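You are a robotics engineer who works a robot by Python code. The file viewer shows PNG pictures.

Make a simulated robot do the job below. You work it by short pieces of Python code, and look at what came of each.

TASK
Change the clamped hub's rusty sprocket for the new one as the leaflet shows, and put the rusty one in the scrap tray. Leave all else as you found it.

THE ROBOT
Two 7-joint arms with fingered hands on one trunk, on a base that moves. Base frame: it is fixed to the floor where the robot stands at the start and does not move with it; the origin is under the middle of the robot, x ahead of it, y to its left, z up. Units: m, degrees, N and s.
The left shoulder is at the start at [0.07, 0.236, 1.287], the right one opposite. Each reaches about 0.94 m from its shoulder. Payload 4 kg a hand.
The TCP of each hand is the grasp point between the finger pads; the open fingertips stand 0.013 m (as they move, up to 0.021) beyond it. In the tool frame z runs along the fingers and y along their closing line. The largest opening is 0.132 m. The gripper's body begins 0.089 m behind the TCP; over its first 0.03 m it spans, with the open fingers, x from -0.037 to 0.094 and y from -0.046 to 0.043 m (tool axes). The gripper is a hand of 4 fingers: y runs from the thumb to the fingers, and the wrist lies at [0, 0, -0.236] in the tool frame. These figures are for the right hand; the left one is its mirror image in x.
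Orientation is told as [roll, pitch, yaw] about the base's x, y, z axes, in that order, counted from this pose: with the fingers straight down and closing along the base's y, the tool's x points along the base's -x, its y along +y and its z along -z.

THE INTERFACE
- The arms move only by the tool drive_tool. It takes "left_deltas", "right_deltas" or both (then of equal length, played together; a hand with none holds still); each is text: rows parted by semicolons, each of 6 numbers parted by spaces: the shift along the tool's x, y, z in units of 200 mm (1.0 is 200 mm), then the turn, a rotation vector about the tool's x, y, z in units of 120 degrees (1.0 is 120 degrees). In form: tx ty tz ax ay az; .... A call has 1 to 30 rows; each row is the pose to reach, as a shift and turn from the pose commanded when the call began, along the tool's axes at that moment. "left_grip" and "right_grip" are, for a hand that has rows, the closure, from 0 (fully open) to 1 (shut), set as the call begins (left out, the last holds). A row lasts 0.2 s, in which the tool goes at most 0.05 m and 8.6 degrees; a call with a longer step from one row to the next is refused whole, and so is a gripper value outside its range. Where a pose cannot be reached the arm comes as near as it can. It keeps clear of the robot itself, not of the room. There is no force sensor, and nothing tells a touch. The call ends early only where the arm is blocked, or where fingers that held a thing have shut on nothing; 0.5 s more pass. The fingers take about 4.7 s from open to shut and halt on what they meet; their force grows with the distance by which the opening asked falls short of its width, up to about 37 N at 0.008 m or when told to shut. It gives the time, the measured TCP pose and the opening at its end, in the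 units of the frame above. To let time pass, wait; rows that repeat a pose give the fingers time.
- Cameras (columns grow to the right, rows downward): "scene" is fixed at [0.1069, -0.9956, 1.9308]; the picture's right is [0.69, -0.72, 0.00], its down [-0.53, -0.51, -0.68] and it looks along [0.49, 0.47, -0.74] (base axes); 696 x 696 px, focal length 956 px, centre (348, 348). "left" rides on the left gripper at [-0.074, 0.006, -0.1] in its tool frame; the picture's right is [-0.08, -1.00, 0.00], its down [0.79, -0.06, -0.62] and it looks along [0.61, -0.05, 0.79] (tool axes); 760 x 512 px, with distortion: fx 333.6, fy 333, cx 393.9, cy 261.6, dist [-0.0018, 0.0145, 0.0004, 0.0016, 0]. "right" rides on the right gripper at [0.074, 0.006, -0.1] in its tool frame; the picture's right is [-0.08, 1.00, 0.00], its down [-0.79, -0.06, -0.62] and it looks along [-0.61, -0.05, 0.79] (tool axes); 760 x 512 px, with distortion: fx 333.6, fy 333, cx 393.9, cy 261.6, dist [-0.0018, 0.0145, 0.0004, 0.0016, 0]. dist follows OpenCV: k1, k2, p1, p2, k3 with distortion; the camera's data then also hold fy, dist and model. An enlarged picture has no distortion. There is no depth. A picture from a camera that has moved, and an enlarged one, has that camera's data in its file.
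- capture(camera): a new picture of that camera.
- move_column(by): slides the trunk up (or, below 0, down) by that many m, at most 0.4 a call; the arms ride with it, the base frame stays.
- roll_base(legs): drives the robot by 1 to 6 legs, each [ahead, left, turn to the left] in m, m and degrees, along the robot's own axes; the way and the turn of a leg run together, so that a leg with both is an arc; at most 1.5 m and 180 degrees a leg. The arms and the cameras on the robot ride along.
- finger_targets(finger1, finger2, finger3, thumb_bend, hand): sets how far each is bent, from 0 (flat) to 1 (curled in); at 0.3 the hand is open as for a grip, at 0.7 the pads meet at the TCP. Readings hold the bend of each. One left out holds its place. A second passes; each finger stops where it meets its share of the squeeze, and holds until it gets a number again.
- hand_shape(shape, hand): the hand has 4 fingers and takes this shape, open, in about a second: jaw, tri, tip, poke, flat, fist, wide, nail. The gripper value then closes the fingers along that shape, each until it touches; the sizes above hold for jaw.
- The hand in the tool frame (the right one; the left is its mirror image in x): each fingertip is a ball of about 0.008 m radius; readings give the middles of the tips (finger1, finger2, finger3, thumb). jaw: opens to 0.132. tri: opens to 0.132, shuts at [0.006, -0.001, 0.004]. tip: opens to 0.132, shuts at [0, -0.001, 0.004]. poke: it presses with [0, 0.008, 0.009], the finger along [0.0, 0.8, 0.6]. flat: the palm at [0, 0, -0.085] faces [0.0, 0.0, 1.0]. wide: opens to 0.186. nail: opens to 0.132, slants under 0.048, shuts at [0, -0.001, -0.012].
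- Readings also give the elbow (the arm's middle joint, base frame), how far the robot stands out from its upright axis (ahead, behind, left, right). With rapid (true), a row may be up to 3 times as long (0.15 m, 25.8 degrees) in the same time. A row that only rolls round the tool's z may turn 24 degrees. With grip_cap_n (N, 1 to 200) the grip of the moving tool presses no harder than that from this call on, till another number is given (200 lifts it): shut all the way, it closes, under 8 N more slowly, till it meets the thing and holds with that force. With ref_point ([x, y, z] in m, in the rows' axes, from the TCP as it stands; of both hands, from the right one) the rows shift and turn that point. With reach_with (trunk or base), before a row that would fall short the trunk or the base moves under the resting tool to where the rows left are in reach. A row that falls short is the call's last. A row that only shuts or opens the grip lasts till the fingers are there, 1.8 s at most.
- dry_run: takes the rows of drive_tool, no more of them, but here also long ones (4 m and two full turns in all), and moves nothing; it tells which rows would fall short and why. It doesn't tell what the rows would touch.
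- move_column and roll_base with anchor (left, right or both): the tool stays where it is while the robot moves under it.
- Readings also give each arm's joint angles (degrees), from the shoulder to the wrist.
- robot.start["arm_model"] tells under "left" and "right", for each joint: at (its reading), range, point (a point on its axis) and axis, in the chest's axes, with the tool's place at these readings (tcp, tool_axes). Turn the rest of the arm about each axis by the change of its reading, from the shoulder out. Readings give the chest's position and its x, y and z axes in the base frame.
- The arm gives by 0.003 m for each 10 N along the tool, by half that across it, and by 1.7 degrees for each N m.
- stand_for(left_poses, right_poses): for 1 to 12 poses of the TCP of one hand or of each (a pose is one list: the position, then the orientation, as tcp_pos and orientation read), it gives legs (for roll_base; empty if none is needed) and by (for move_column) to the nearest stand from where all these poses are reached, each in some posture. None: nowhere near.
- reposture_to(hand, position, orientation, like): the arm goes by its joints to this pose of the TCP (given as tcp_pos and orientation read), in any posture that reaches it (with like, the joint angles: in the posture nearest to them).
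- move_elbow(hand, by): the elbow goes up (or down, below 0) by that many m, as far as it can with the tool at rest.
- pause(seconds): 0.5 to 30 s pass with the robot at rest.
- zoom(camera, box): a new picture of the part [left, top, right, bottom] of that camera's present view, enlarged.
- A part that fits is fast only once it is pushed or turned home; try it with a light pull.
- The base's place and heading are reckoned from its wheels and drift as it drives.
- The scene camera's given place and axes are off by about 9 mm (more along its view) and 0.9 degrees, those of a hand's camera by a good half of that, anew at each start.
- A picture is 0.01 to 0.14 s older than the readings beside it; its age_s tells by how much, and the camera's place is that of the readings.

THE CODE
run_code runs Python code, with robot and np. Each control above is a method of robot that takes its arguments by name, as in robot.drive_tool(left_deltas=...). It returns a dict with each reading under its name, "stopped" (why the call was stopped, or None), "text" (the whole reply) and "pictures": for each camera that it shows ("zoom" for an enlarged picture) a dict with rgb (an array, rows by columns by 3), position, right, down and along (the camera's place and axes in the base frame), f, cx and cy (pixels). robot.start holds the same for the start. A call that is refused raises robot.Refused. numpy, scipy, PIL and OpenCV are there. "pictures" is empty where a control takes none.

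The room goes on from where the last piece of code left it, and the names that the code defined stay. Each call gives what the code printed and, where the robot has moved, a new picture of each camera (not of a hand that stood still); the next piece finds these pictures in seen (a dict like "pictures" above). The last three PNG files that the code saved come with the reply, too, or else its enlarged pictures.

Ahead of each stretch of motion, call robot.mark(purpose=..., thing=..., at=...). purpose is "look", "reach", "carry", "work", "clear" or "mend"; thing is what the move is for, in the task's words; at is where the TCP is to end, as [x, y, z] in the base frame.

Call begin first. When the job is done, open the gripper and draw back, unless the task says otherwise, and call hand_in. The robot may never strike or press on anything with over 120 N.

Request:
begin()

```text
The code runs in /workdir/runs/start0.
time: 0.0
left_tcp_pos: [0.4096, 0.028, 1.1118]
left_orientation: [0.1, 0.2, 0.0]
left_opening: 0.1319
left_shape: jaw
left_bend: [0.3, 0.3, 0.3, 0.3]
left_fingertips: [[-0.0233, 0.075, 0.0051], [-0.0004, 0.0744, 0.0045], [0.0231, 0.0738, 0.0053], [-0.0004, -0.0758, 0.0044]]
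left_joint angles: [127.1, 17.0, -105.0, 117.9, -69.8, 29.5, -78.5]
left_elbow: [0.3471, 0.308, 1.486]
right_tcp_pos: [0.4182, -0.3453, 1.1143]
right_orientation: [0.0, 0.0, 0.0]
right_opening: 0.132
right_shape: jaw
right_bend: [0.3, 0.3, 0.3, 0.3]
right_fingertips: [[0.0221, 0.0733, 0.005], [0.0001, 0.0741, 0.0048], [-0.0233, 0.0733, 0.0051], [-0.0003, -0.0749, 0.005]]
right_joint angles: [-18.3, 130.2, 24.3, 125.4, -66.4, 30.3, 57.1]
right_elbow: [0.1729, -0.4931, 1.4995]
trunk travel left (down, up): [-0.766, 0.174]
robot x, y, heading: [0.0019, -0.0002, -0.1]
stands out: [0.51, 0.288, 0.375, 0.579]
chest position: [0.004, -0.0013, 1.2872]
chest axes: [[1.0, 0.0, -0.0029], [0.0, 1.0, 0.0011], [0.0029, -0.0011, 1.0]]
at 0 s; pictures: scene, right, left
```

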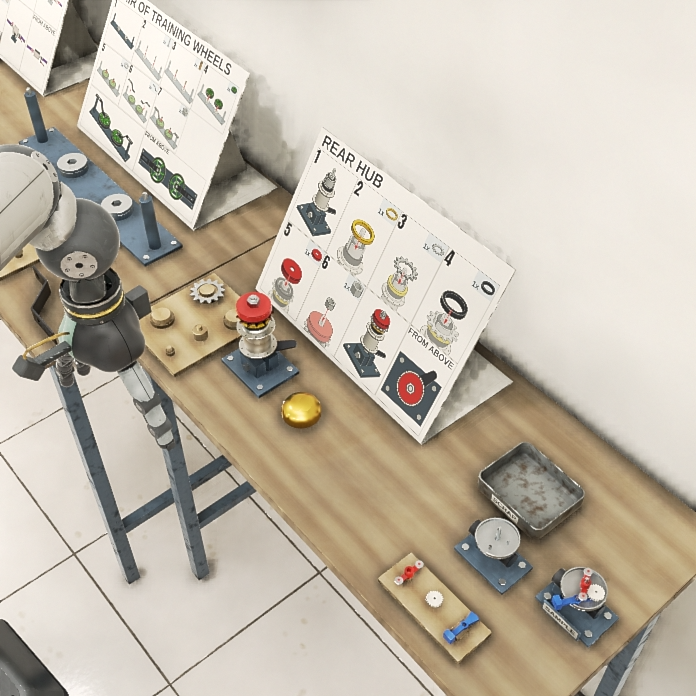

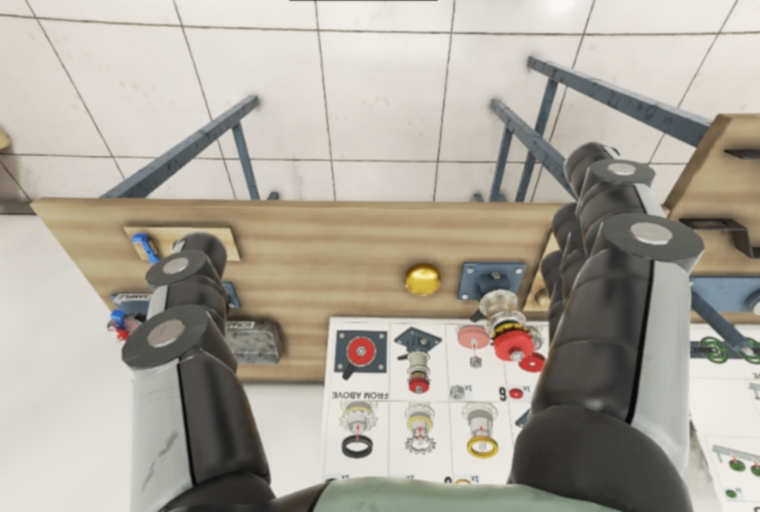

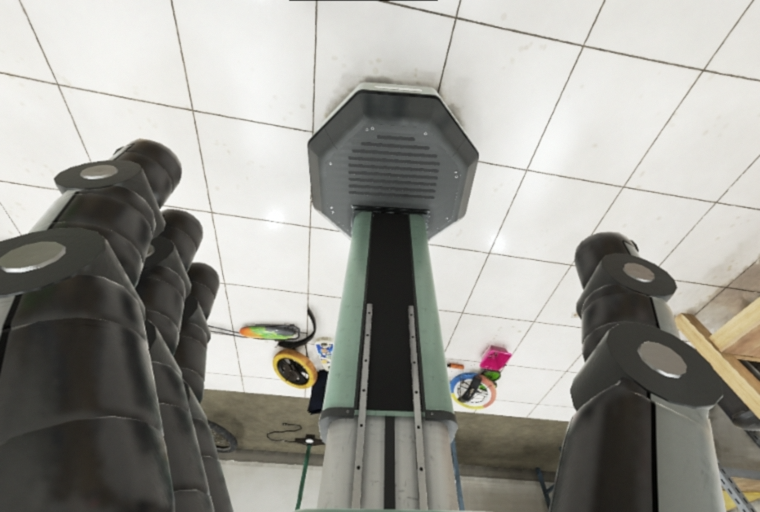

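```python
from PIL import Image
import json
def sv(p,name): Image.fromarray(p['rgb']).save(name)
def zm(cam,box,name=None):
    r=robot.zoom(camera=cam,box=box); p=r['pictures']['zoom']
    if name: sv(p,name)
    return p
z1=zm('scene',[255,120,420,285],'z1.png')
z2=zm('scene',[360,190,525,355],'z2.png')
z3=zm('scene',[255,240,455,440],'z3.png')
print({k:v for k,v in z1.items() if k!='rgb'}, z1['rgb'].shape)
print(robot.start.keys())
print(robot.start['arm_model'])
```

```text
{'position': array([ 0.1069, -0.9956,  1.9308]), 'right': array([ 0.6901, -0.7237,  0.    ]), 'down': array([-0.5321, -0.5074, -0.6778]), 'along': array([ 0.4905,  0.4678, -0.7353]), 'f': 4033.1, 'cx': 392.3, 'cy': 961.7, 'age_s': 0.086} (696, 696, 3)
dict_keys(['stopped', 'text', 'time', 'left_tcp_pos', 'left_orientation', 'left_opening', 'left_shape', 'left_bend', 'left_fingertips', 'left_joint angles', 'left_elbow', 'right_tcp_pos', 'right_orientation', 'right_opening', 'right_shape', 'right_bend', 'right_fingertips', 'right_joint angles', 'right_elbow', 'trunk travel left (down, up)', 'robot x, y, heading', 'stands out', 'chest position', 'chest axes', 'pictures', 'arm_model'])
{'left': {'at': [127.15, 17.02, -105.02, 117.85, -69.75, 29.49, -78.54], 'range': [[-66.0, 170.0], [-23.0, 147.0], [-147.0, 147.0], [2.0, 144.0], [-84.0, 84.0], [-115.0, 115.0], [-172.0, 172.0]], 'point': [[0.0662, 0.1637, 0.0003], [0.0662, 0.237, 0.0002], [0.1455, 0.2675, 0.0606], [0.3424, 0.3099, 0.2004], [0.3641, 0.0373, 0.1318], [0.4023, 0.0296, 0.0637], [0.4026, 0.0295, 0.0087]], 'axis': [[0.0, -1.0, 0.0011], [-0.6062, 0.0009, 0.7953], [-0.7605, -0.2934, -0.5793], [0.5252, 0.2468, -0.8144], [-0.8508, 0.1722, -0.4965], [0.1983, 0.9801, 0.0], [-0.0046, 0.001, 1.0]], 'slides': [False, False, False, False, False, False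, False], 'tcp': [0.4034, 0.0293, -0.1727], 'tool_axes': [[-1.0, -0.0004, -0.0046], [-0.0003, 1.0, -0.001], [0.0046, -0.001, -1.0]]}, 'right': {'at': [-18.31, 130.17, 24.35, 125.43, -66.39, 30.32, 57.13], 'range': [[-66.0, 170.0], [-23.0, 147.0], [-147.0, 147.0], [2.0, 144.0], [-84.0, 84.0], [-115.0, 115.0], [-172.0, 172.0]], 'point': [[0.0662, -0.1608, 0.0007], [0.0662, -0.234, 0.0007], [0.0872, -0.3136, 0.0647], [0.1662, -0.4909, 0.2145], [0.3763, -0.3209, 0.1342], [0.41, -0.3425, 0.0667], [0.4102, -0.3425, 0.0117]], 'axis': [[0.0, -1.0, 0.0011], [-0.9503, 0.0004, 0.3113], [0.2008, -0.7634, 0.6139], [-0.175, 0.5886, 0.7892], [0.7224, -0.4678, 0.5091], [0.5428, 0.8398, 0.0015], [0.005, -0.0015, -1.0]], 'slides': [False, False, False, False, False, False, False], 'tcp': [0.4111, -0.3428, -0.1696], 'tool_axes': [[-1.0, 0.0002, -0.005], [0.0002, 1.0, -0.0015], [0.005, -0.0015, -1.0]]}}
at 0 s; pictures: z1.png, z2.png, z3.png
```

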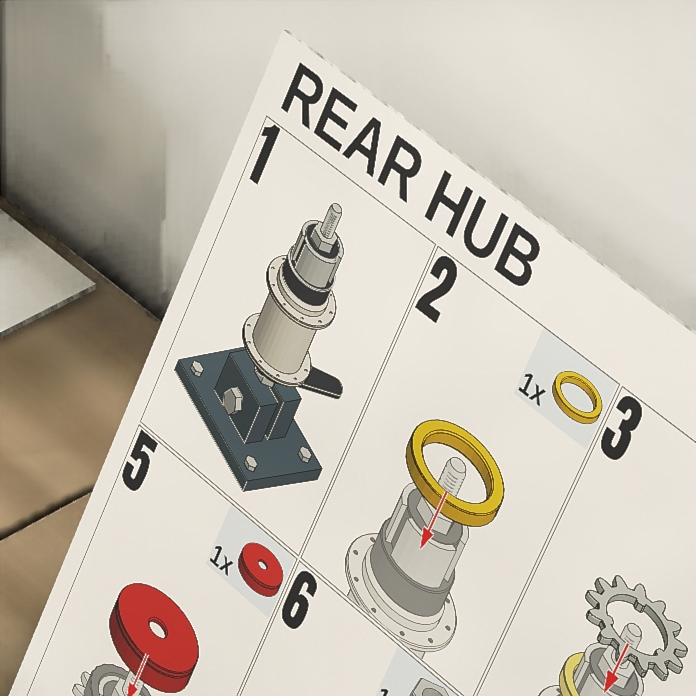

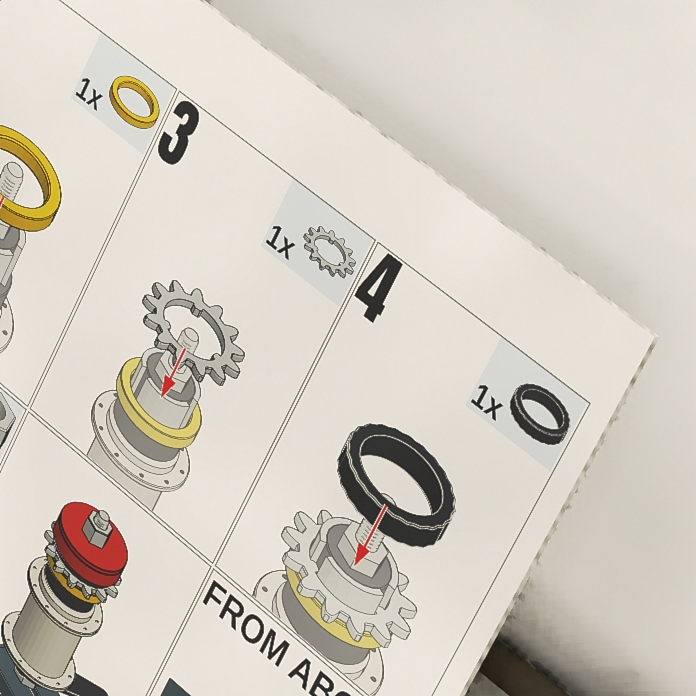

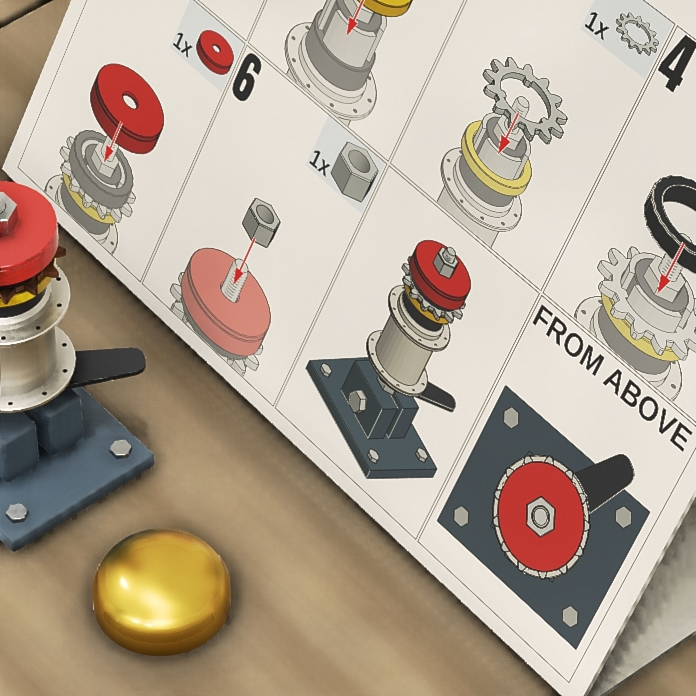

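```python
zh=zm('scene',[200,282,316,398],'z1.png')
zb=zm('scene',[135,265,251,381],'z2.png')
zr=zm('right',[450,250,570,370],'z3.png')
for z in (zh,zb,zr): print({k:v for k,v in z.items() if k!='rgb'}, z['rgb'].shape)
```

```text
{'position': array([ 0.1069, -0.9956,  1.9308]), 'right': array([ 0.6901, -0.7237,  0.    ]), 'down': array([-0.5321, -0.5074, -0.6778]), 'along': array([ 0.4905,  0.4678, -0.7353]), 'f': 5736.7, 'cx': 888.0, 'cy': 396.0, 'age_s': 0.086} (696, 696, 3)
{'position': array([ 0.1069, -0.9956,  1.9308]), 'right': array([ 0.6901, -0.7237,  0.    ]), 'down': array([-0.5321, -0.5074, -0.6778]), 'along': array([ 0.4905,  0.4678, -0.7353]), 'f': 5736.7, 'cx': 1278.0, 'cy': 498.0, 'age_s': 0.086} (696, 696, 3)
{'position': array([ 0.3441, -0.3391,  1.2144]), 'right': array([7.80e-02, 9.97e-01, 9.00e-04]), 'down': array([ 0.7839, -0.0619,  0.6178]), 'along': array([ 0.616 , -0.0474, -0.7863]), 'f': 1418.8, 'cx': -112.3, 'cy': 49.5, 'age_s': 0.051} (511, 760, 3)
at 0 s; pictures: z1.png, z2.png, z3.png
```

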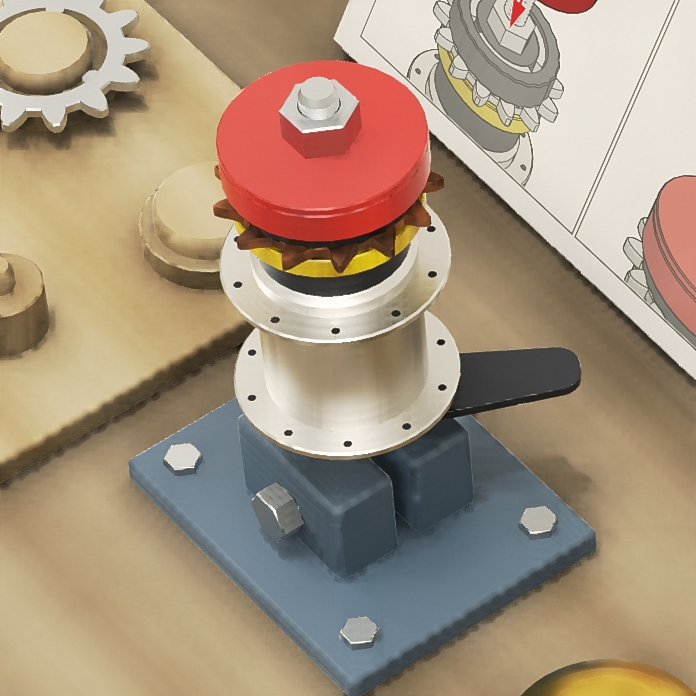

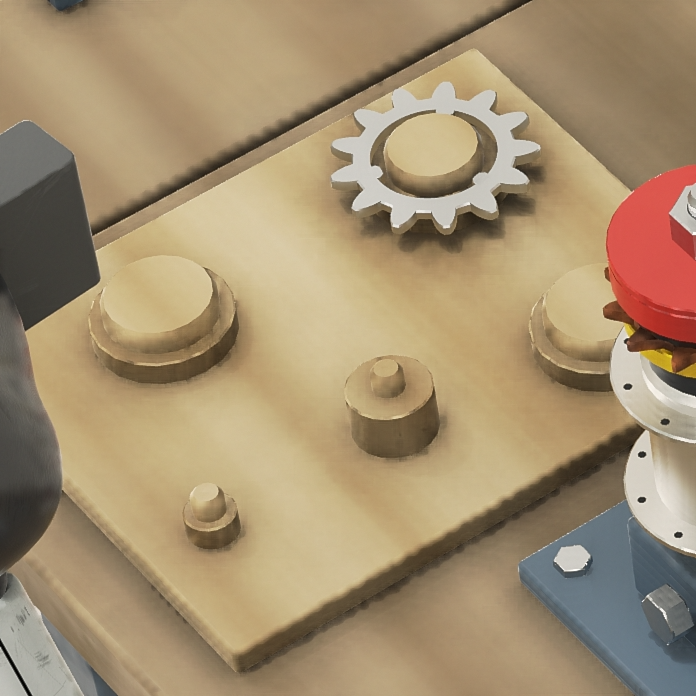

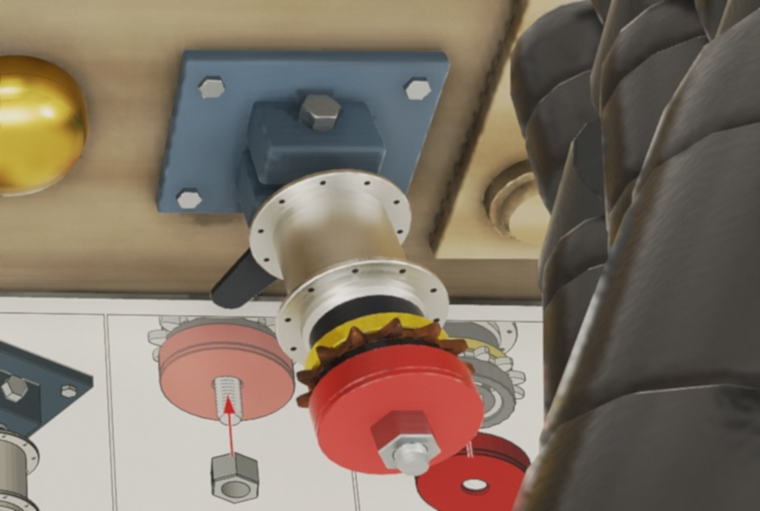

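```python
import cv2
from scipy.spatial.transform import Rotation as Rot
np.set_printoptions(precision=4,suppress=True,linewidth=160)
def ray(p,u,v):
    if 'dist' in p and p['dist'] is not None:
        K=np.array([[p['f'],0,p['cx']],[0,p.get('fy',p['f']),p['cy']],[0,0,1]])
        x,y=cv2.undistortPoints(np.array([[[u,v]]],float),K,np.array(p['dist'],float))[0,0]
    else:
        x=(u-p['cx'])/p['f']; y=(v-p['cy'])/p['f']
    d=x*np.array(p['right'])+y*np.array(p['down'])+np.array(p['along'])
    return np.array(p['position']),d/np.linalg.norm(d)
def tri(*obs):
    A=np.zeros((3,3));b=np.zeros(3);rs=[]
    for p,u,v in obs:
        o,d=ray(p,u,v);M=np.eye(3)-np.outer(d,d);A+=M;b+=M@o;rs.append((o,M))
    X=np.linalg.solve(A,b)
    return X,[round(float(np.linalg.norm(M@(X-o))),4) for o,M in rs]
def onz(p,u,v,z):
    o,d=ray(p,u,v);return o+d*(z-o[2])/d[2]
def proj(p,X):
    X=np.atleast_2d(X)-np.array(p['position'])
    c=np.stack([X@np.array(p['right']),X@np.array(p['down']),X@np.array(p['along'])],1)
    if 'dist' in p and p['dist'] is not None:
        K=np.array([[p['f'],0,p['cx']],[0,p.get('fy',p['f']),p['cy']],[0,0,1]])
        return cv2.projectPoints(c,np.zeros(3),np.zeros(3),K,np.array(p['dist'],float))[0][:,0]
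    return np.stack([p['cx']+p['f']*c[:,0]/c[:,2],p['cy']+p['f']*c[:,1]/c[:,2]],1)
print('axle top',tri((zh,318,90),(zr,412,461)))
print('bolt near +y',tri((zh,182,455),(zr,419,90)))
print('bolt near -y',tri((zh,358,630),(zr,211,88)))
print('bolt far -y',tri((zh,538,519),(zr,189,200)))
print('corner near+y',tri((zh,130,462),(zr,449,58)))
print('corner far-y',tri((zh,596,535),(zr,158,211)))
z1=zm('scene',[470,430,590,550],'z1.png'); zs=z1
z2=zm('right',[325,315,555,490],'z2.png')
z3=zm('scene',[180,262,238,320],'z3.png'); zsp=z3
Image.open('z2.png').rotate(180).save('z2.png')
```

```text
axle top (array([ 0.741 , -0.1989,  0.9418]), [0.004, 0.004])
bolt near +y (array([ 0.7136, -0.1581,  0.7962]), [0.0056, 0.0056])
bolt near -y (array([ 0.7004, -0.2407,  0.8033]), [0.0053, 0.0053])
bolt far -y (array([ 0.7606, -0.2454,  0.8011]), [0.005, 0.005])
corner near+y (array([ 0.7055, -0.1453,  0.7888]), [0.0064, 0.0064])
corner far-y (array([ 0.7701, -0.2571,  0.7966]), [0.0047, 0.0047])
at 0 s; pictures: z1.png, z3.png, z2.png
```

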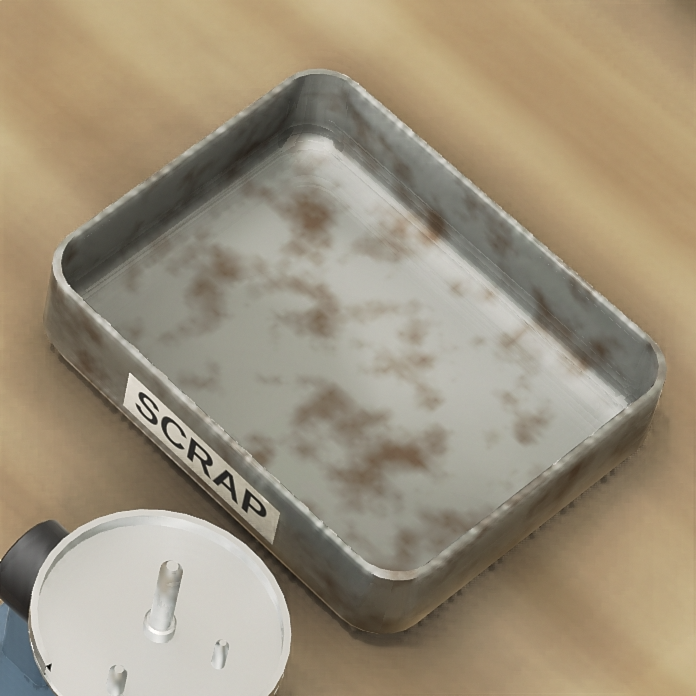

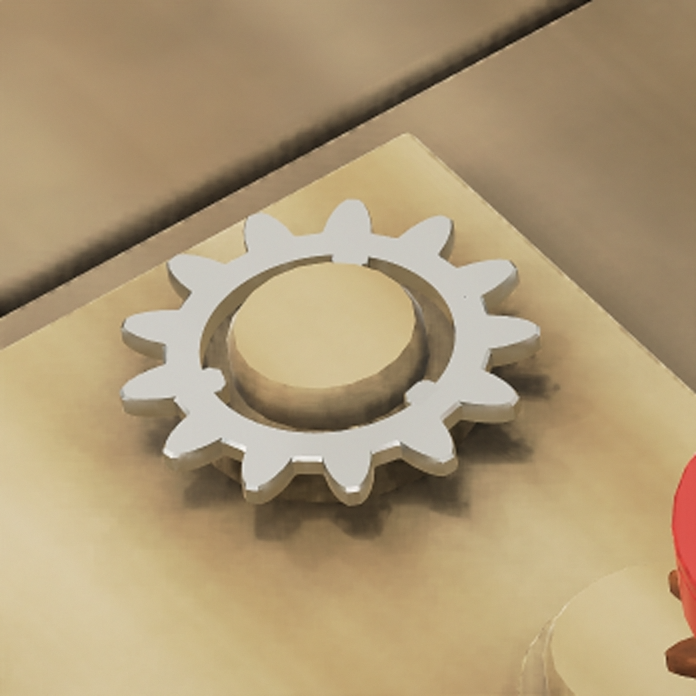

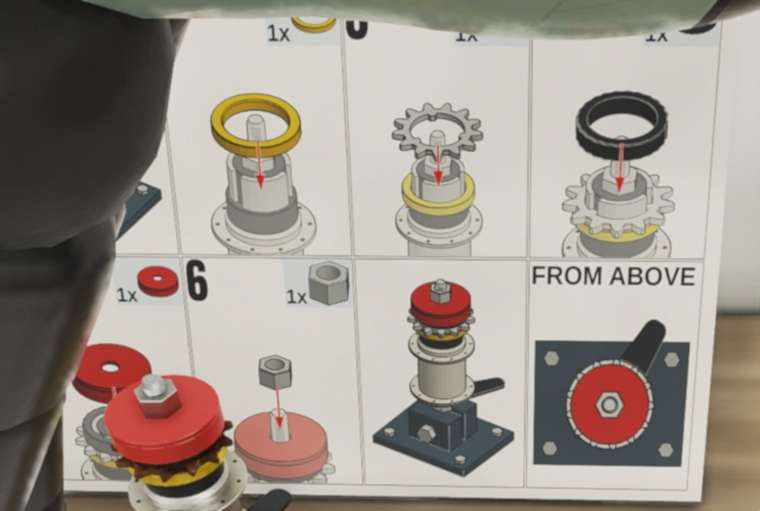

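```python
z1=zm('scene',[292,160,372,240],'z1.png')
z2=zm('scene',[325,205,405,285],'z2.png')
z3=zm('scene',[370,245,470,345],'z3.png')
```

```text
at 0 s; pictures: z1.png, z2.png, z3.png
```

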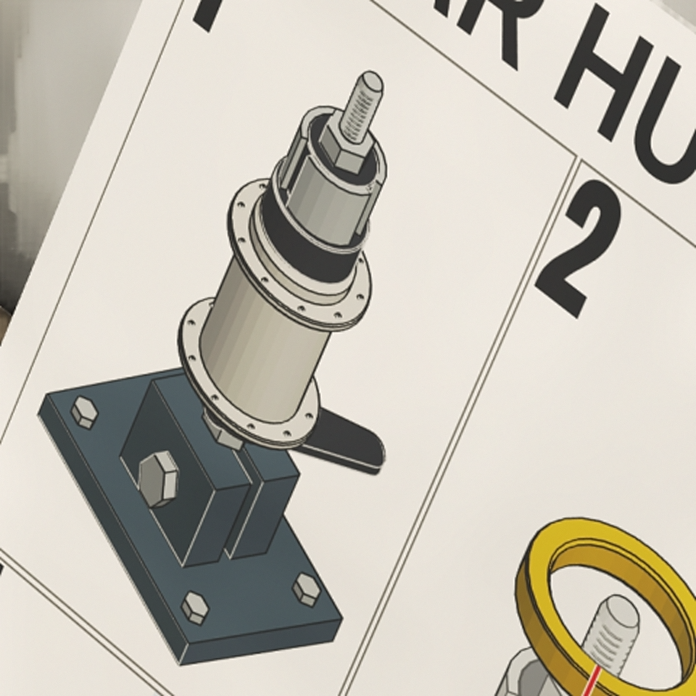

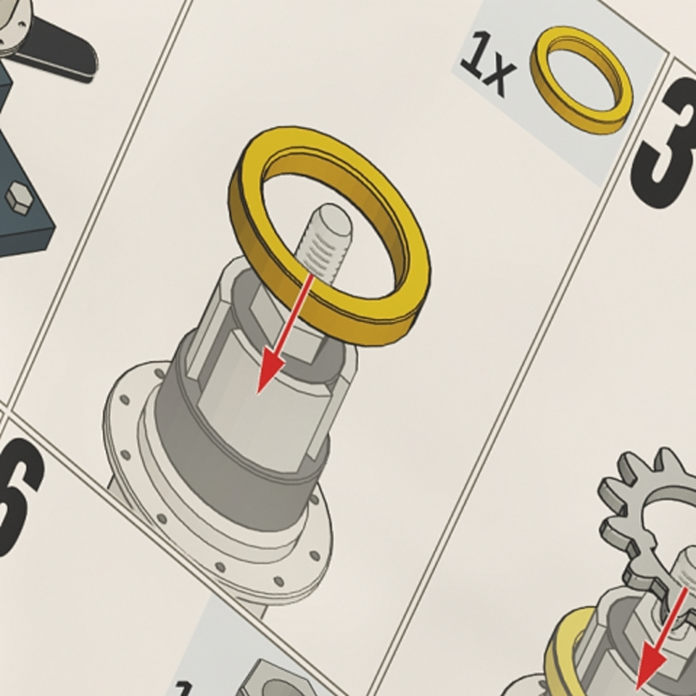

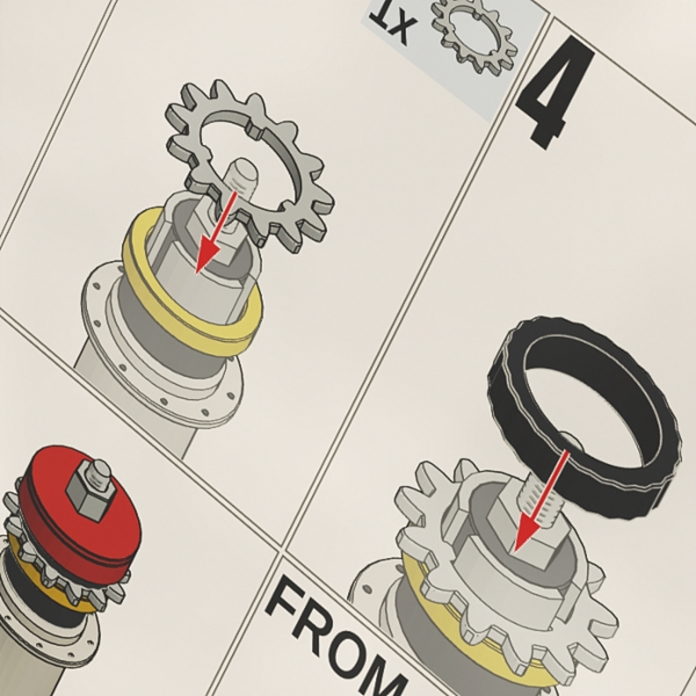

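```python
z1=zm('scene',[262,245,332,315],'z1.png')
z2=zm('scene',[295,275,375,355],'z2.png')
z3=zm('scene',[228,285,284,341],'z3.png'); zh2=z3
```

```text
at 0 s; pictures: z1.png, z2.png, z3.png
```

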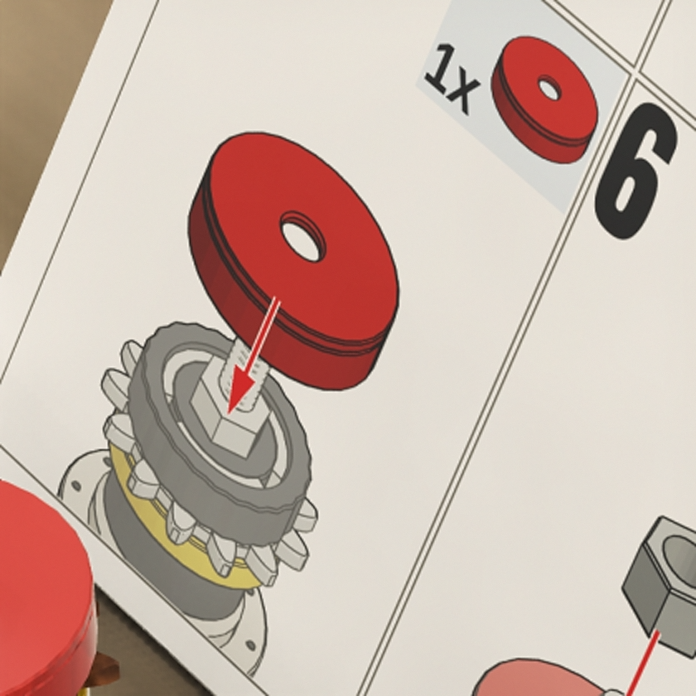

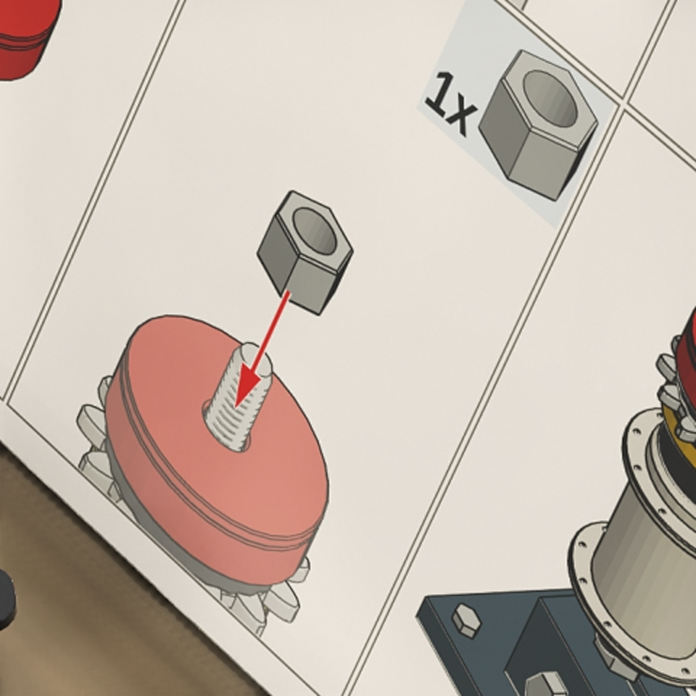

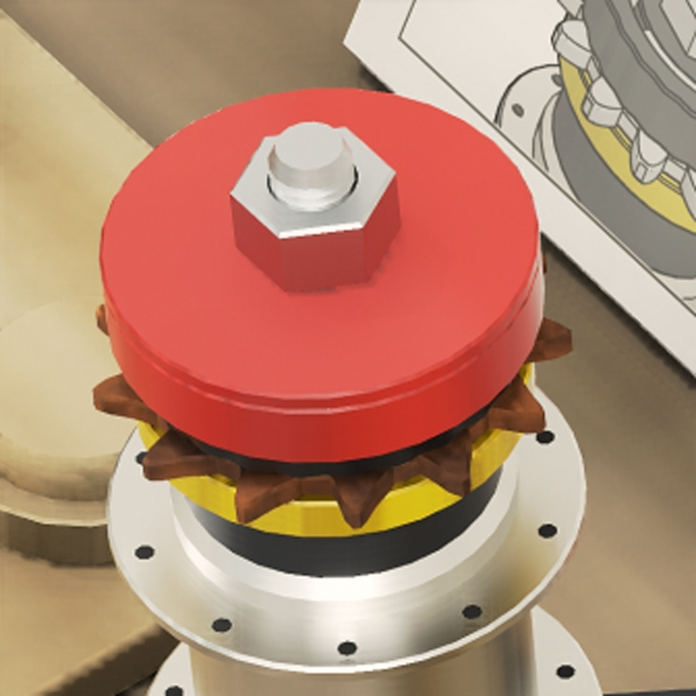

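```python
zhand=zm('scene',[0,270,190,460],'z1.png')
S0=robot.start['pictures']['scene'];R0=robot.start['pictures']['right']
print({k:v for k,v in R0.items() if k!='rgb'})
print({k:v for k,v in S0.items() if k!='rgb'})
zt=0.787
for n,(u,v) in dict(leafL=(256,289),leafR=(421,443),edge1=(170,395),edge2=(440,692),backR=(696,512),gold=(301,415),tray=(532,497),foot=(512,382)).items():
    print(n,onz(S0,u,v,zt))
for n,(u,v) in dict(leg1=(127,580),leg2=(200,577)).items():
    print(n,onz(S0,u,v,0))
for n,(u,v) in dict(nutpeg=(206,495),cappeg=(386,368),ringA=(157,293),ringB=(600,303),spr=(431,145)).items():
    print(n,onz(zb,u,v,zt+0.03))
print('leaf bottom R',tri((S0,421,443),(R0,330,317)))
def Rtool(o):
    return Rot.from_euler('xyz',o,degrees=True).as_matrix()@np.diag([-1.,1,-1])
st=robot.start
T=np.array(st['right_tcp_pos']);Rm=Rtool(st['right_orientation'])
tips=T+np.array(st['right_fingertips'])@Rm.T
print(proj(zhand,tips)); print(proj(R0,tips))
im=zhand['rgb'].copy()
for u,v in proj(zhand,tips): cv2.circle(im,(int(u),int(v)),int(0.008*zhand['f']/1.07),(255,0,0),1)
Image.fromarray(im).save('z1.png')
im=R0['rgb'].copy()
for u,v in proj(R0,tips): cv2.circle(im,(int(u),int(v)),21,(255,0,0),1)
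Image.fromarray(im).save('z2.png')
```

```text
{'position': array([ 0.3441, -0.3391,  1.2144]), 'right': array([0.078 , 0.997 , 0.0009]), 'down': array([ 0.7839, -0.0619,  0.6178]), 'along': array([ 0.616 , -0.0474, -0.7863]), 'f': 333.6, 'cx': 393.9, 'cy': 261.6, 'fy': 333.0, 'dist': array([-0.0018,  0.0145,  0.0004,  0.0016,  0.    ]), 'model': 'radial', 'age_s': 0.051}
{'position': array([ 0.1069, -0.9956,  1.9308]), 'right': array([ 0.6901, -0.7237,  0.    ]), 'down': array([-0.5321, -0.5074, -0.6778]), 'along': array([ 0.4905,  0.4678, -0.7353]), 'f': 956.1, 'cx': 348.0, 'cy': 348.0, 'age_s': 0.086}
leafL [ 0.8606 -0.0575  0.787 ]
leafR [ 0.8056 -0.4796  0.787 ]
edge1 [ 0.6067 -0.1361  0.787 ]
edge2 [ 0.5338 -0.7437  0.787 ]
backR [ 0.9805 -0.838   0.787 ]
gold [ 0.7196 -0.312   0.787 ]
tray [ 0.8419 -0.6563  0.787 ]
foot [ 0.9955 -0.5052  0.787 ]
leg1 [0.5401 0.103  0.    ]
leg2 [ 0.658  -0.0098  0.    ]
nutpeg [ 0.6552 -0.0813  0.817 ]
cappeg [ 0.7184 -0.08    0.817 ]
ringA [ 0.6938 -0.013   0.817 ]
ringB [ 0.7747 -0.1034  0.817 ]
spr [ 0.7835 -0.0227  0.817 ]
leaf bottom R (array([ 0.7923, -0.4888,  0.801 ]), [0.0044, 0.0044])
[[228.0465 401.2452]
 [285.2663 360.9234]
 [348.3262 322.6789]
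 [587.3947 623.8096]]
[[607.0585 176.7199]
 [590.7313 232.2156]
 [572.3608 278.8764]
 [204.7743 257.6487]]
at 0 s; pictures: z1.png, z2.png
```

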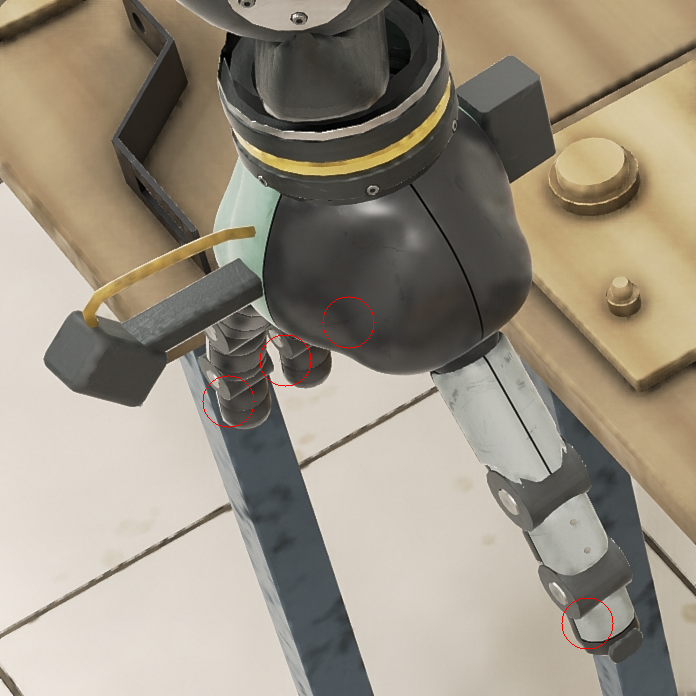

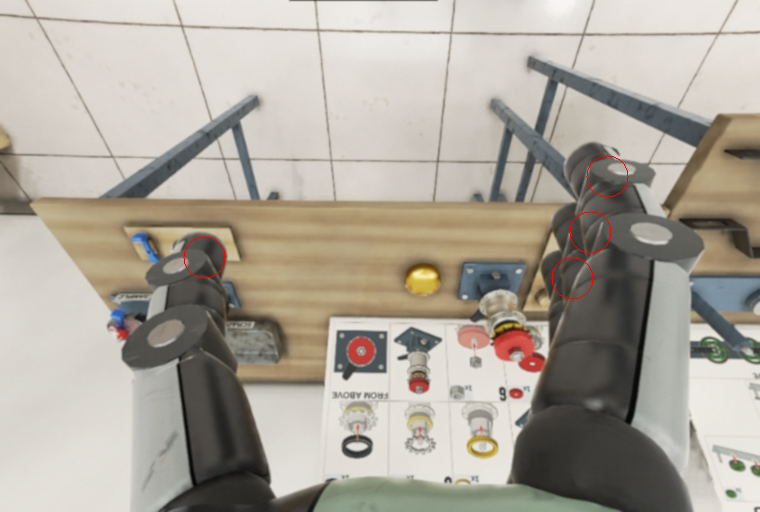

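```python
def rows_for(T0,R0m,poses):
    out=[]
    for P,Rm in poses:
        d=R0m.T@(np.array(P)-T0)/0.2
        a=Rot.from_matrix(R0m.T@Rm).as_rotvec(degrees=True)/120
        out.append(' '.join('%.5f'%x for x in list(d)+list(a)))
    return '; '.join(out)
W=[[0.74,-0.2,0.93],[0.655,-0.08,0.82],[0.78,-0.02,0.82],[0.74,-0.2,1.0],[0.835,-0.655,0.90],[0.835,-0.655,0.805]]
print(robot.stand_for(right_poses=[w+[0,0,-7] for w in W])['text'])
def test(bx,by,h,dz=0):
    Rz=Rot.from_euler('z',h,degrees=True).as_matrix()
    ps=[(Rz.T@(np.array(w)-[bx,by,dz]),Rtool([0,0,-h])) for w in W]
    r=robot.dry_run(right_deltas=rows_for(T,Rm,ps)); print(bx,by,h,dz,r['text']); return r
r=test(0.15,-0.11,25)
print(r.keys())
r=test(0.15,-0.11,25,-0.1)
r=test(0.19,-0.10,20,0)
```

```text
legs: [[0.3, -0.15, 0.0], [0.0, 0.0, 15.0]]
by: 0.0
0.15 -0.11 25 0 right hand would fall short: row 2, 3, 4, 6 (row 2: joint 1, 2 at its end (1 is at the shoulder); short by 0.083 m and 0.0 degrees; another posture of the arm reaches the last pose; with reach_with the robot looks for a place from which the rows are in reach)
right fingertips at the last pose, as now bent (base frame): [[0.399, -0.706, 0.8], [0.42, -0.715, 0.8], [0.441, -0.725, 0.8], [0.357, -0.85, 0.801]]
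dict_keys(['stopped', 'text', 'right hand would fall short', 'right fingertips at the last pose, as now bent (base frame)', 'pictures'])
0.15 -0.11 25 -0.1 right hand would fall short: row 2, 3, 4 (row 2: joint 1, 2 at its end (1 is at the shoulder); short by 0.008 m and 0.0 degrees; another posture of the arm reaches the last pose; with reach_with the robot looks for a place from which the rows are in reach)
right fingertips at the last pose, as now bent (base frame): [[0.399, -0.706, 0.9], [0.42, -0.715, 0.9], [0.441, -0.725, 0.9], [0.357, -0.85, 0.901]]
0.19 -0.1 20 0 right hand would fall short: row 2, 3, 4, 6 (row 2: joint 1, 2 at its end (1 is at the shoulder); short by 0.109 m and 0.0 degrees; another posture of the arm reaches the last pose; with reach_with the robot looks for a place from which the rows are in reach)
right fingertips at the last pose, as now bent (base frame): [[0.418, -0.664, 0.8], [0.44, -0.672, 0.8], [0.461, -0.679, 0.8], [0.389, -0.812, 0.801]]
at 0 s; pictures: scene
```

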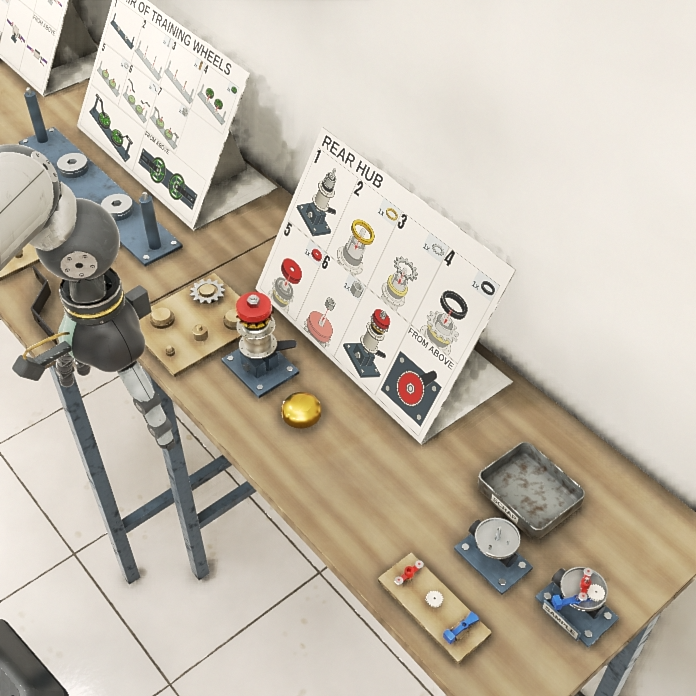

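```python
from scipy.optimize import least_squares
AM=robot.start['arm_model']['right']
q0=np.array(AM['at']);rng=np.array(AM['range']);PT=np.array(AM['point']);AX=np.array(AM['axis']);AX/=np.linalg.norm(AX,axis=1)[:,None]
def fk(q):
    R=np.eye(3);t=np.zeros(3);pts=[]
    for i in range(7):
        pts.append(R@PT[i]+t)
        Ri=Rot.from_rotvec(AX[i]*np.radians(q[i]-q0[i])).as_matrix()
        t=t+R@(PT[i]-Ri@PT[i]);R=R@Ri
    return R@np.array(AM['tcp'])+t,R@np.array(AM['tool_axes']).T,np.array(pts)
def swivel(pts):
    s,e,w=pts[1],pts[3],pts[5];n=(w-s)/np.linalg.norm(w-s)
    up=np.array([0,0,1.])-n[2]*n;up/=np.linalg.norm(up);rt=np.cross(n,up)
    return np.degrees(np.arctan2((e-s)@rt,(e-s)@up))
print('swivel now',swivel(fk(q0)[2]))
def ik(P,Rm,sw,qi):
    def f(q):
        p,R,pts=fk(q)
        return np.r_[(p-P)*1000,Rot.from_matrix(R.T@Rm).as_rotvec(degrees=True)*3,(swivel(pts)-sw)*0.3]
    s=least_squares(f,np.clip(qi,rng[:,0]+.1,rng[:,1]-.1),bounds=(rng[:,0],rng[:,1]),max_nfev=60)
    return s.x,np.linalg.norm(s.fun)
def segd(a,b,c,d):
    t=np.linspace(0,1,15)[:,None];P=a+(b-a)*t;n=(d-c)/np.linalg.norm(d-c)
    v=P-c;return np.min(np.linalg.norm(v-np.outer(v@n,n),axis=1))
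def ev(bx,by,h,dz,qi,sws=(20,40,60,80)):
    Rz=Rot.from_euler('z',h,degrees=True).as_matrix();C=np.array([bx,by,1.287+dz])
    print('stand',bx,by,h,dz)
    for w in [W[0],W[1],W[2],W[5]]:
        for sw in sws:
            q,e=ik(Rz.T@(np.array(w)-C),Rtool([0,0,-h]),sw,qi)
            pts=fk(q)[2]@Rz.T+C
            los=min(segd(pts[1],pts[3],np.array(w),S0['position']),segd(pts[3],pts[4],np.array(w),S0['position']))
            print('  ',w,sw,np.round(q),'err %.1f los %.3f'%(e,los),pts[3].round(2))
ev(0.17,-0.11,20,-0.2,q0)
ev(0.17,-0.11,20,-0.1,np.array([100,40,-90,90,-40,30,50.]))
```

```text
swivel now 50.173839546365684
stand 0.17 -0.11 20 -0.2
   [0.74, -0.2, 0.93] 20 [-32. 147.  31. 109. -57.  38.  82.] err 5.3 los 0.078 [ 0.54 -0.41  1.33]
   [0.74, -0.2, 0.93] 40 [-34. 145.  34. 108. -61.  37.  80.] err 0.0 los 0.069 [ 0.55 -0.42  1.32]
   [0.74, -0.2, 0.93] 60 [-50. 135.  61. 105. -84.  27.  74.] err 0.0 los 0.009 [ 0.59 -0.45  1.25]
   [0.74, -0.2, 0.93] 80 [-50. 135.  61. 105. -84.  27.  74.] err 6.0 los 0.007 [ 0.59 -0.45  1.25]
   [0.655, -0.08, 0.82] 20 [-66. 147.  67. 116. -72.  14. 101.] err 12.4 los 0.012 [ 0.64 -0.36  1.2 ]
   [0.655, -0.08, 0.82] 40 [-66. 147.  68. 116. -72.  14. 101.] err 6.9 los 0.012 [ 0.64 -0.36  1.2 ]
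   [0.655, -0.08, 0.82] 60 [-66. 147.  68. 116. -72.  14. 101.] err 3.8 los 0.012 [ 0.64 -0.36  1.2 ]
   [0.655, -0.08, 0.82] 80 [-66. 147.  68. 116. -72.  14. 101.] err 7.3 los 0.012 [ 0.64 -0.36  1.2 ]
   [0.78, -0.02, 0.82] 20 [-66. 147.  61.  97. -59.  15.  86.] err 47.9 los 0.018 [ 0.64 -0.37  1.2 ]
   [0.78, -0.02, 0.82] 40 [-66. 147.  61.  98. -59.  15.  86.] err 46.9 los 0.018 [ 0.64 -0.37  1.2 ]
   [0.78, -0.02, 0.82] 60 [-66. 147.  61.  98. -59.  15.  86.] err 46.6 los 0.018 [ 0.64 -0.37  1.2 ]
   [0.78, -0.02, 0.82] 80 [-66. 147.  61.  98. -59.  15.  86.] err 47.1 los 0.018 [ 0.64 -0.37  1.2 ]
   [0.835, -0.655, 0.805] 20 [-49. 122.   1.  55. -55.  46.  15.] err 0.0 los 0.179 [ 0.56 -0.53  1.19]
   [0.835, -0.655, 0.805] 40 [-66. 115.  43.  40. -81.  25.  -7.] err 1.8 los 0.167 [ 0.57 -0.54  1.14]
   [0.835, -0.655, 0.805] 60 [-66. 113.  48.  42. -82.  20.  -7.] err 6.7 los 0.160 [ 0.56 -0.55  1.13]
   [0.835, -0.655, 0.805] 80 [-66. 111.  51.  44. -83.  17.  -7.] err 11.7 los 0.155 [ 0.55 -0.55  1.13]
stand 0.17 -0.11 20 -0.1
   [0.74, -0.2, 0.93] 20 [ 135.   36. -147.  110.  -54.   24.   84.] err 6.0 los 0.105 [ 0.59 -0.41  1.38]
   [0.74, -0.2, 0.93] 40 [ 135.   36. -147.  110.  -54.   24.   84.] err 0.0 los 0.104 [ 0.59 -0.41  1.38]
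   [0.74, -0.2, 0.93] 60 [ 119.   47. -120.  107.  -76.   16.   77.] err 0.0 los 0.043 [ 0.61 -0.45  1.3 ]
   [0.74, -0.2, 0.93] 80 [ 110.   50. -108.  106.  -84.   12.   75.] err 3.7 los 0.022 [ 0.62 -0.46  1.26]
   [0.655, -0.08, 0.82] 20 [ 122.   14. -147.  114.  -35.   13.  110.] err 2.8 los 0.119 [ 0.62 -0.27  1.35]
   [0.655, -0.08, 0.82] 40 [ 116.   21. -137.  113.  -47.   10.  106.] err 0.0 los 0.099 [ 0.64 -0.3   1.32]
   [0.655, -0.08, 0.82] 60 [ 101.   30. -115.  111.  -68.    2.   99.] err 0.0 los 0.060 [ 0.66 -0.34  1.24]
   [0.655, -0.08, 0.82] 80 [ 86.  34. -95. 109. -84.  -5.  95.] err 1.2 los 0.032 [ 0.66 -0.36  1.17]
   [0.78, -0.02, 0.82] 20 [ 113.    6. -147.   82.  -38.   30.   98.] err 1.6 los 0.126 [ 0.63 -0.21  1.3 ]
   [0.78, -0.02, 0.82] 40 [ 106.   13. -131.   78.  -56.   22.   86.] err 0.0 los 0.094 [ 0.65 -0.24  1.26]
   [0.78, -0.02, 0.82] 60 [  93.   18. -107.   73.  -75.    8.   75.] err 0.0 los 0.055 [ 0.66 -0.27  1.2 ]
   [0.78, -0.02, 0.82] 80 [ 86.  20. -94.  70. -84.  -2.  70.] err 2.5 los 0.035 [ 0.66 -0.27  1.16]
   [0.835, -0.655, 0.805] 20 [ 80.  61. -91.  20. -82.   8. -21.] err 0.0 los 0.171 [ 0.59 -0.51  1.15]
   [0.835, -0.655, 0.805] 40 [ 82.  65. -98.  29. -79.  11. -14.] err 2.0 los 0.168 [ 0.58 -0.53  1.16]
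   [0.835, -0.655, 0.805] 60 [ 72.  66. -70.  27. -84.  -7. -20.] err 5.0 los 0.150 [ 0.57 -0.54  1.15]
   [0.835, -0.655, 0.805] 80 [ 69.  67. -65.  31. -84.  -9. -19.] err 8.9 los 0.144 [ 0.56 -0.54  1.14]
at 0 s; pictures: none, as the robot has not moved
```

```python
def stand(sx,sy,h):
    c,s=np.cos(np.radians(h)),np.sin(np.radians(h))
    return round(sx-0.066*c-0.234*s,3),round(sy-0.066*s+0.234*c,3),h
for h,dz in ((45,-0.2),(55,-0.2),(50,-0.28)):
    b=stand(0.31,-0.26,h)
    ev(*b,dz,q0,sws=(0,20,40))
    test(*b,dz)
```

```text
stand 0.098 -0.141 45 -0.2
   [0.74, -0.2, 0.93] 0 [ -9. 147. -16. 112. -39.  42.  83.] err 7.5 los 0.155 [ 0.5  -0.35  1.37]
   [0.74, -0.2, 0.93] 20 [ -9. 147. -16. 112. -39.  41.  83.] err 1.5 los 0.155 [ 0.5  -0.35  1.37]
   [0.74, -0.2, 0.93] 40 [ -7. 134.  -5. 110. -60.  36.  75.] err 0.0 los 0.091 [ 0.53 -0.4   1.32]
   [0.655, -0.08, 0.82] 0 [-28. 147.   4. 123. -34.  23. 108.] err 7.9 los 0.118 [ 0.56 -0.27  1.33]
   [0.655, -0.08, 0.82] 20 [-28. 147.   4. 123. -34.  23. 108.] err 1.9 los 0.118 [ 0.56 -0.27  1.33]
   [0.655, -0.08, 0.82] 40 [-32. 135.  17. 122. -51.  20. 103.] err 0.0 los 0.081 [ 0.59 -0.32  1.29]
   [0.78, -0.02, 0.82] 0 [-46. 147.  15.  91. -43.  35.  94.] err 8.0 los 0.116 [ 0.6  -0.22  1.27]
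   [0.78, -0.02, 0.82] 20 [-46. 147.  16.  91. -43.  35.  94.] err 2.0 los 0.116 [ 0.6  -0.22  1.27]
   [0.78, -0.02, 0.82] 40 [-52. 138.  32.  88. -60.  28.  85.] err 0.0 los 0.079 [ 0.63 -0.25  1.23]
   [0.835, -0.655, 0.805] 0 [-23. 103. -34.  32. -63.  55.  -0.] err 0.0 los 0.192 [ 0.59 -0.47  1.13]
   [0.835, -0.655, 0.805] 20 [-10. 108. -53.  44. -48.  55.  14.] err 3.8 los 0.183 [ 0.57 -0.48  1.17]
   [0.835, -0.655, 0.805] 40 [ -7. 107. -52.  43. -54.  52.  10.] err 9.4 los 0.185 [ 0.57 -0.48  1.16]
0.098 -0.141 45 -0.2 every row is in reach
right fingertips at the last pose, as now bent (base frame): [[0.192, -0.815, 1.0], [0.208, -0.831, 1.0], [0.224, -0.847, 1.0], [0.103, -0.937, 1.001]]
stand 0.08 -0.18 55 -0.2
   [0.74, -0.2, 0.93] 0 [ -3. 147. -29. 112. -37.  42.  83.] err 7.1 los 0.160 [ 0.5  -0.34  1.37]
   [0.74, -0.2, 0.93] 20 [ -3. 147. -29. 112. -37.  42.  83.] err 1.1 los 0.160 [ 0.5  -0.34  1.37]
   [0.74, -0.2, 0.93] 40 [  4. 134. -19. 110. -60.  36.  75.] err 0.0 los 0.091 [ 0.53 -0.4   1.32]
   [0.655, -0.08, 0.82] 0 [-23. 147. -10. 123. -28.  24. 109.] err 6.5 los 0.130 [ 0.55 -0.26  1.34]
   [0.655, -0.08, 0.82] 20 [-23. 147. -10. 123. -28.  24. 109.] err 0.5 los 0.130 [ 0.55 -0.26  1.34]
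   [0.655, -0.08, 0.82] 40 [-22. 130.   4. 121. -51.  20. 103.] err 0.0 los 0.081 [ 0.59 -0.32  1.29]
   [0.78, -0.02, 0.82] 0 [-40. 147.  -3.  92. -29.  38. 101.] err 5.3 los 0.142 [ 0.59 -0.2   1.29]
   [0.78, -0.02, 0.82] 20 [-40. 145.  -1.  92. -33.  37.  99.] err 0.0 los 0.135 [ 0.59 -0.2   1.29]
   [0.78, -0.02, 0.82] 40 [-46. 131.  23.  88. -60.  28.  85.] err 0.0 los 0.079 [ 0.63 -0.25  1.23]
   [0.835, -0.655, 0.805] 0 [ 21. 103. -80.  32. -63.  55.   0.] err 0.0 los 0.191 [ 0.59 -0.47  1.14]
   [0.835, -0.655, 0.805] 20 [ 20. 109. -85.  44. -47.  55.  15.] err 3.8 los 0.183 [ 0.57 -0.48  1.17]
   [0.835, -0.655, 0.805] 40 [ 24. 108. -85.  43. -53.  52.  10.] err 9.4 los 0.185 [ 0.57 -0.48  1.16]
0.08 -0.18 55 -0.2 every row is in reach
right fingertips at the last pose, as now bent (base frame): [[0.09, -0.829, 1.0], [0.103, -0.847, 1.0], [0.116, -0.866, 1.0], [-0.019, -0.933, 1.001]]
stand 0.088 -0.16 50 -0.28
   [0.74, -0.2, 0.93] 0 [ -0. 147. -16. 105. -55.  50.  73.] err 9.0 los 0.118 [ 0.48 -0.36  1.29]
   [0.74, -0.2, 0.93] 20 [ -0. 147. -16. 105. -55.  50.  74.] err 3.0 los 0.117 [ 0.48 -0.36  1.29]
   [0.74, -0.2, 0.93] 40 [  1. 139.  -8. 103. -70.  46.  68.] err 0.0 los 0.075 [ 0.5  -0.39  1.27]
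   [0.655, -0.08, 0.82] 0 [-14. 147.  -0. 122. -39.  34. 106.] err 8.5 los 0.087 [ 0.52 -0.3   1.28]
   [0.655, -0.08, 0.82] 20 [-14. 147.  -0. 122. -39.  34. 106.] err 2.5 los 0.087 [ 0.52 -0.3   1.28]
   [0.655, -0.08, 0.82] 40 [-16. 137.  10. 121. -55.  31. 102.] err 0.0 los 0.048 [ 0.55 -0.33  1.25]
   [0.78, -0.02, 0.82] 0 [-35. 147.   9.  90. -47.  44.  91.] err 7.6 los 0.099 [ 0.58 -0.23  1.23]
   [0.78, -0.02, 0.82] 20 [-35. 147.   9.  90. -47.  44.  91.] err 1.6 los 0.099 [ 0.58 -0.23  1.23]
   [0.78, -0.02, 0.82] 40 [-41. 137.  27.  86. -68.  35.  81.] err 0.0 los 0.055 [ 0.61 -0.25  1.19]
   [0.835, -0.655, 0.805] 0 [ -3. 113. -66.  41. -52.  65.  10.] err 0.0 los 0.184 [ 0.57 -0.46  1.12]
   [0.835, -0.655, 0.805] 20 [ -0. 117. -73.  49. -37.  65.  24.] err 5.1 los 0.172 [ 0.56 -0.46  1.14]
   [0.835, -0.655, 0.805] 40 [  1. 117. -72.  48. -41.  63.  20.] err 10.9 los 0.175 [ 0.56 -0.46  1.14]
0.088 -0.16 50 -0.28 every row is in reach
right fingertips at the last pose, as now bent (base frame): [[0.141, -0.824, 1.08], [0.156, -0.842, 1.08], [0.171, -0.859, 1.08], [0.042, -0.938, 1.081]]
at 0 s; pictures: scene
```

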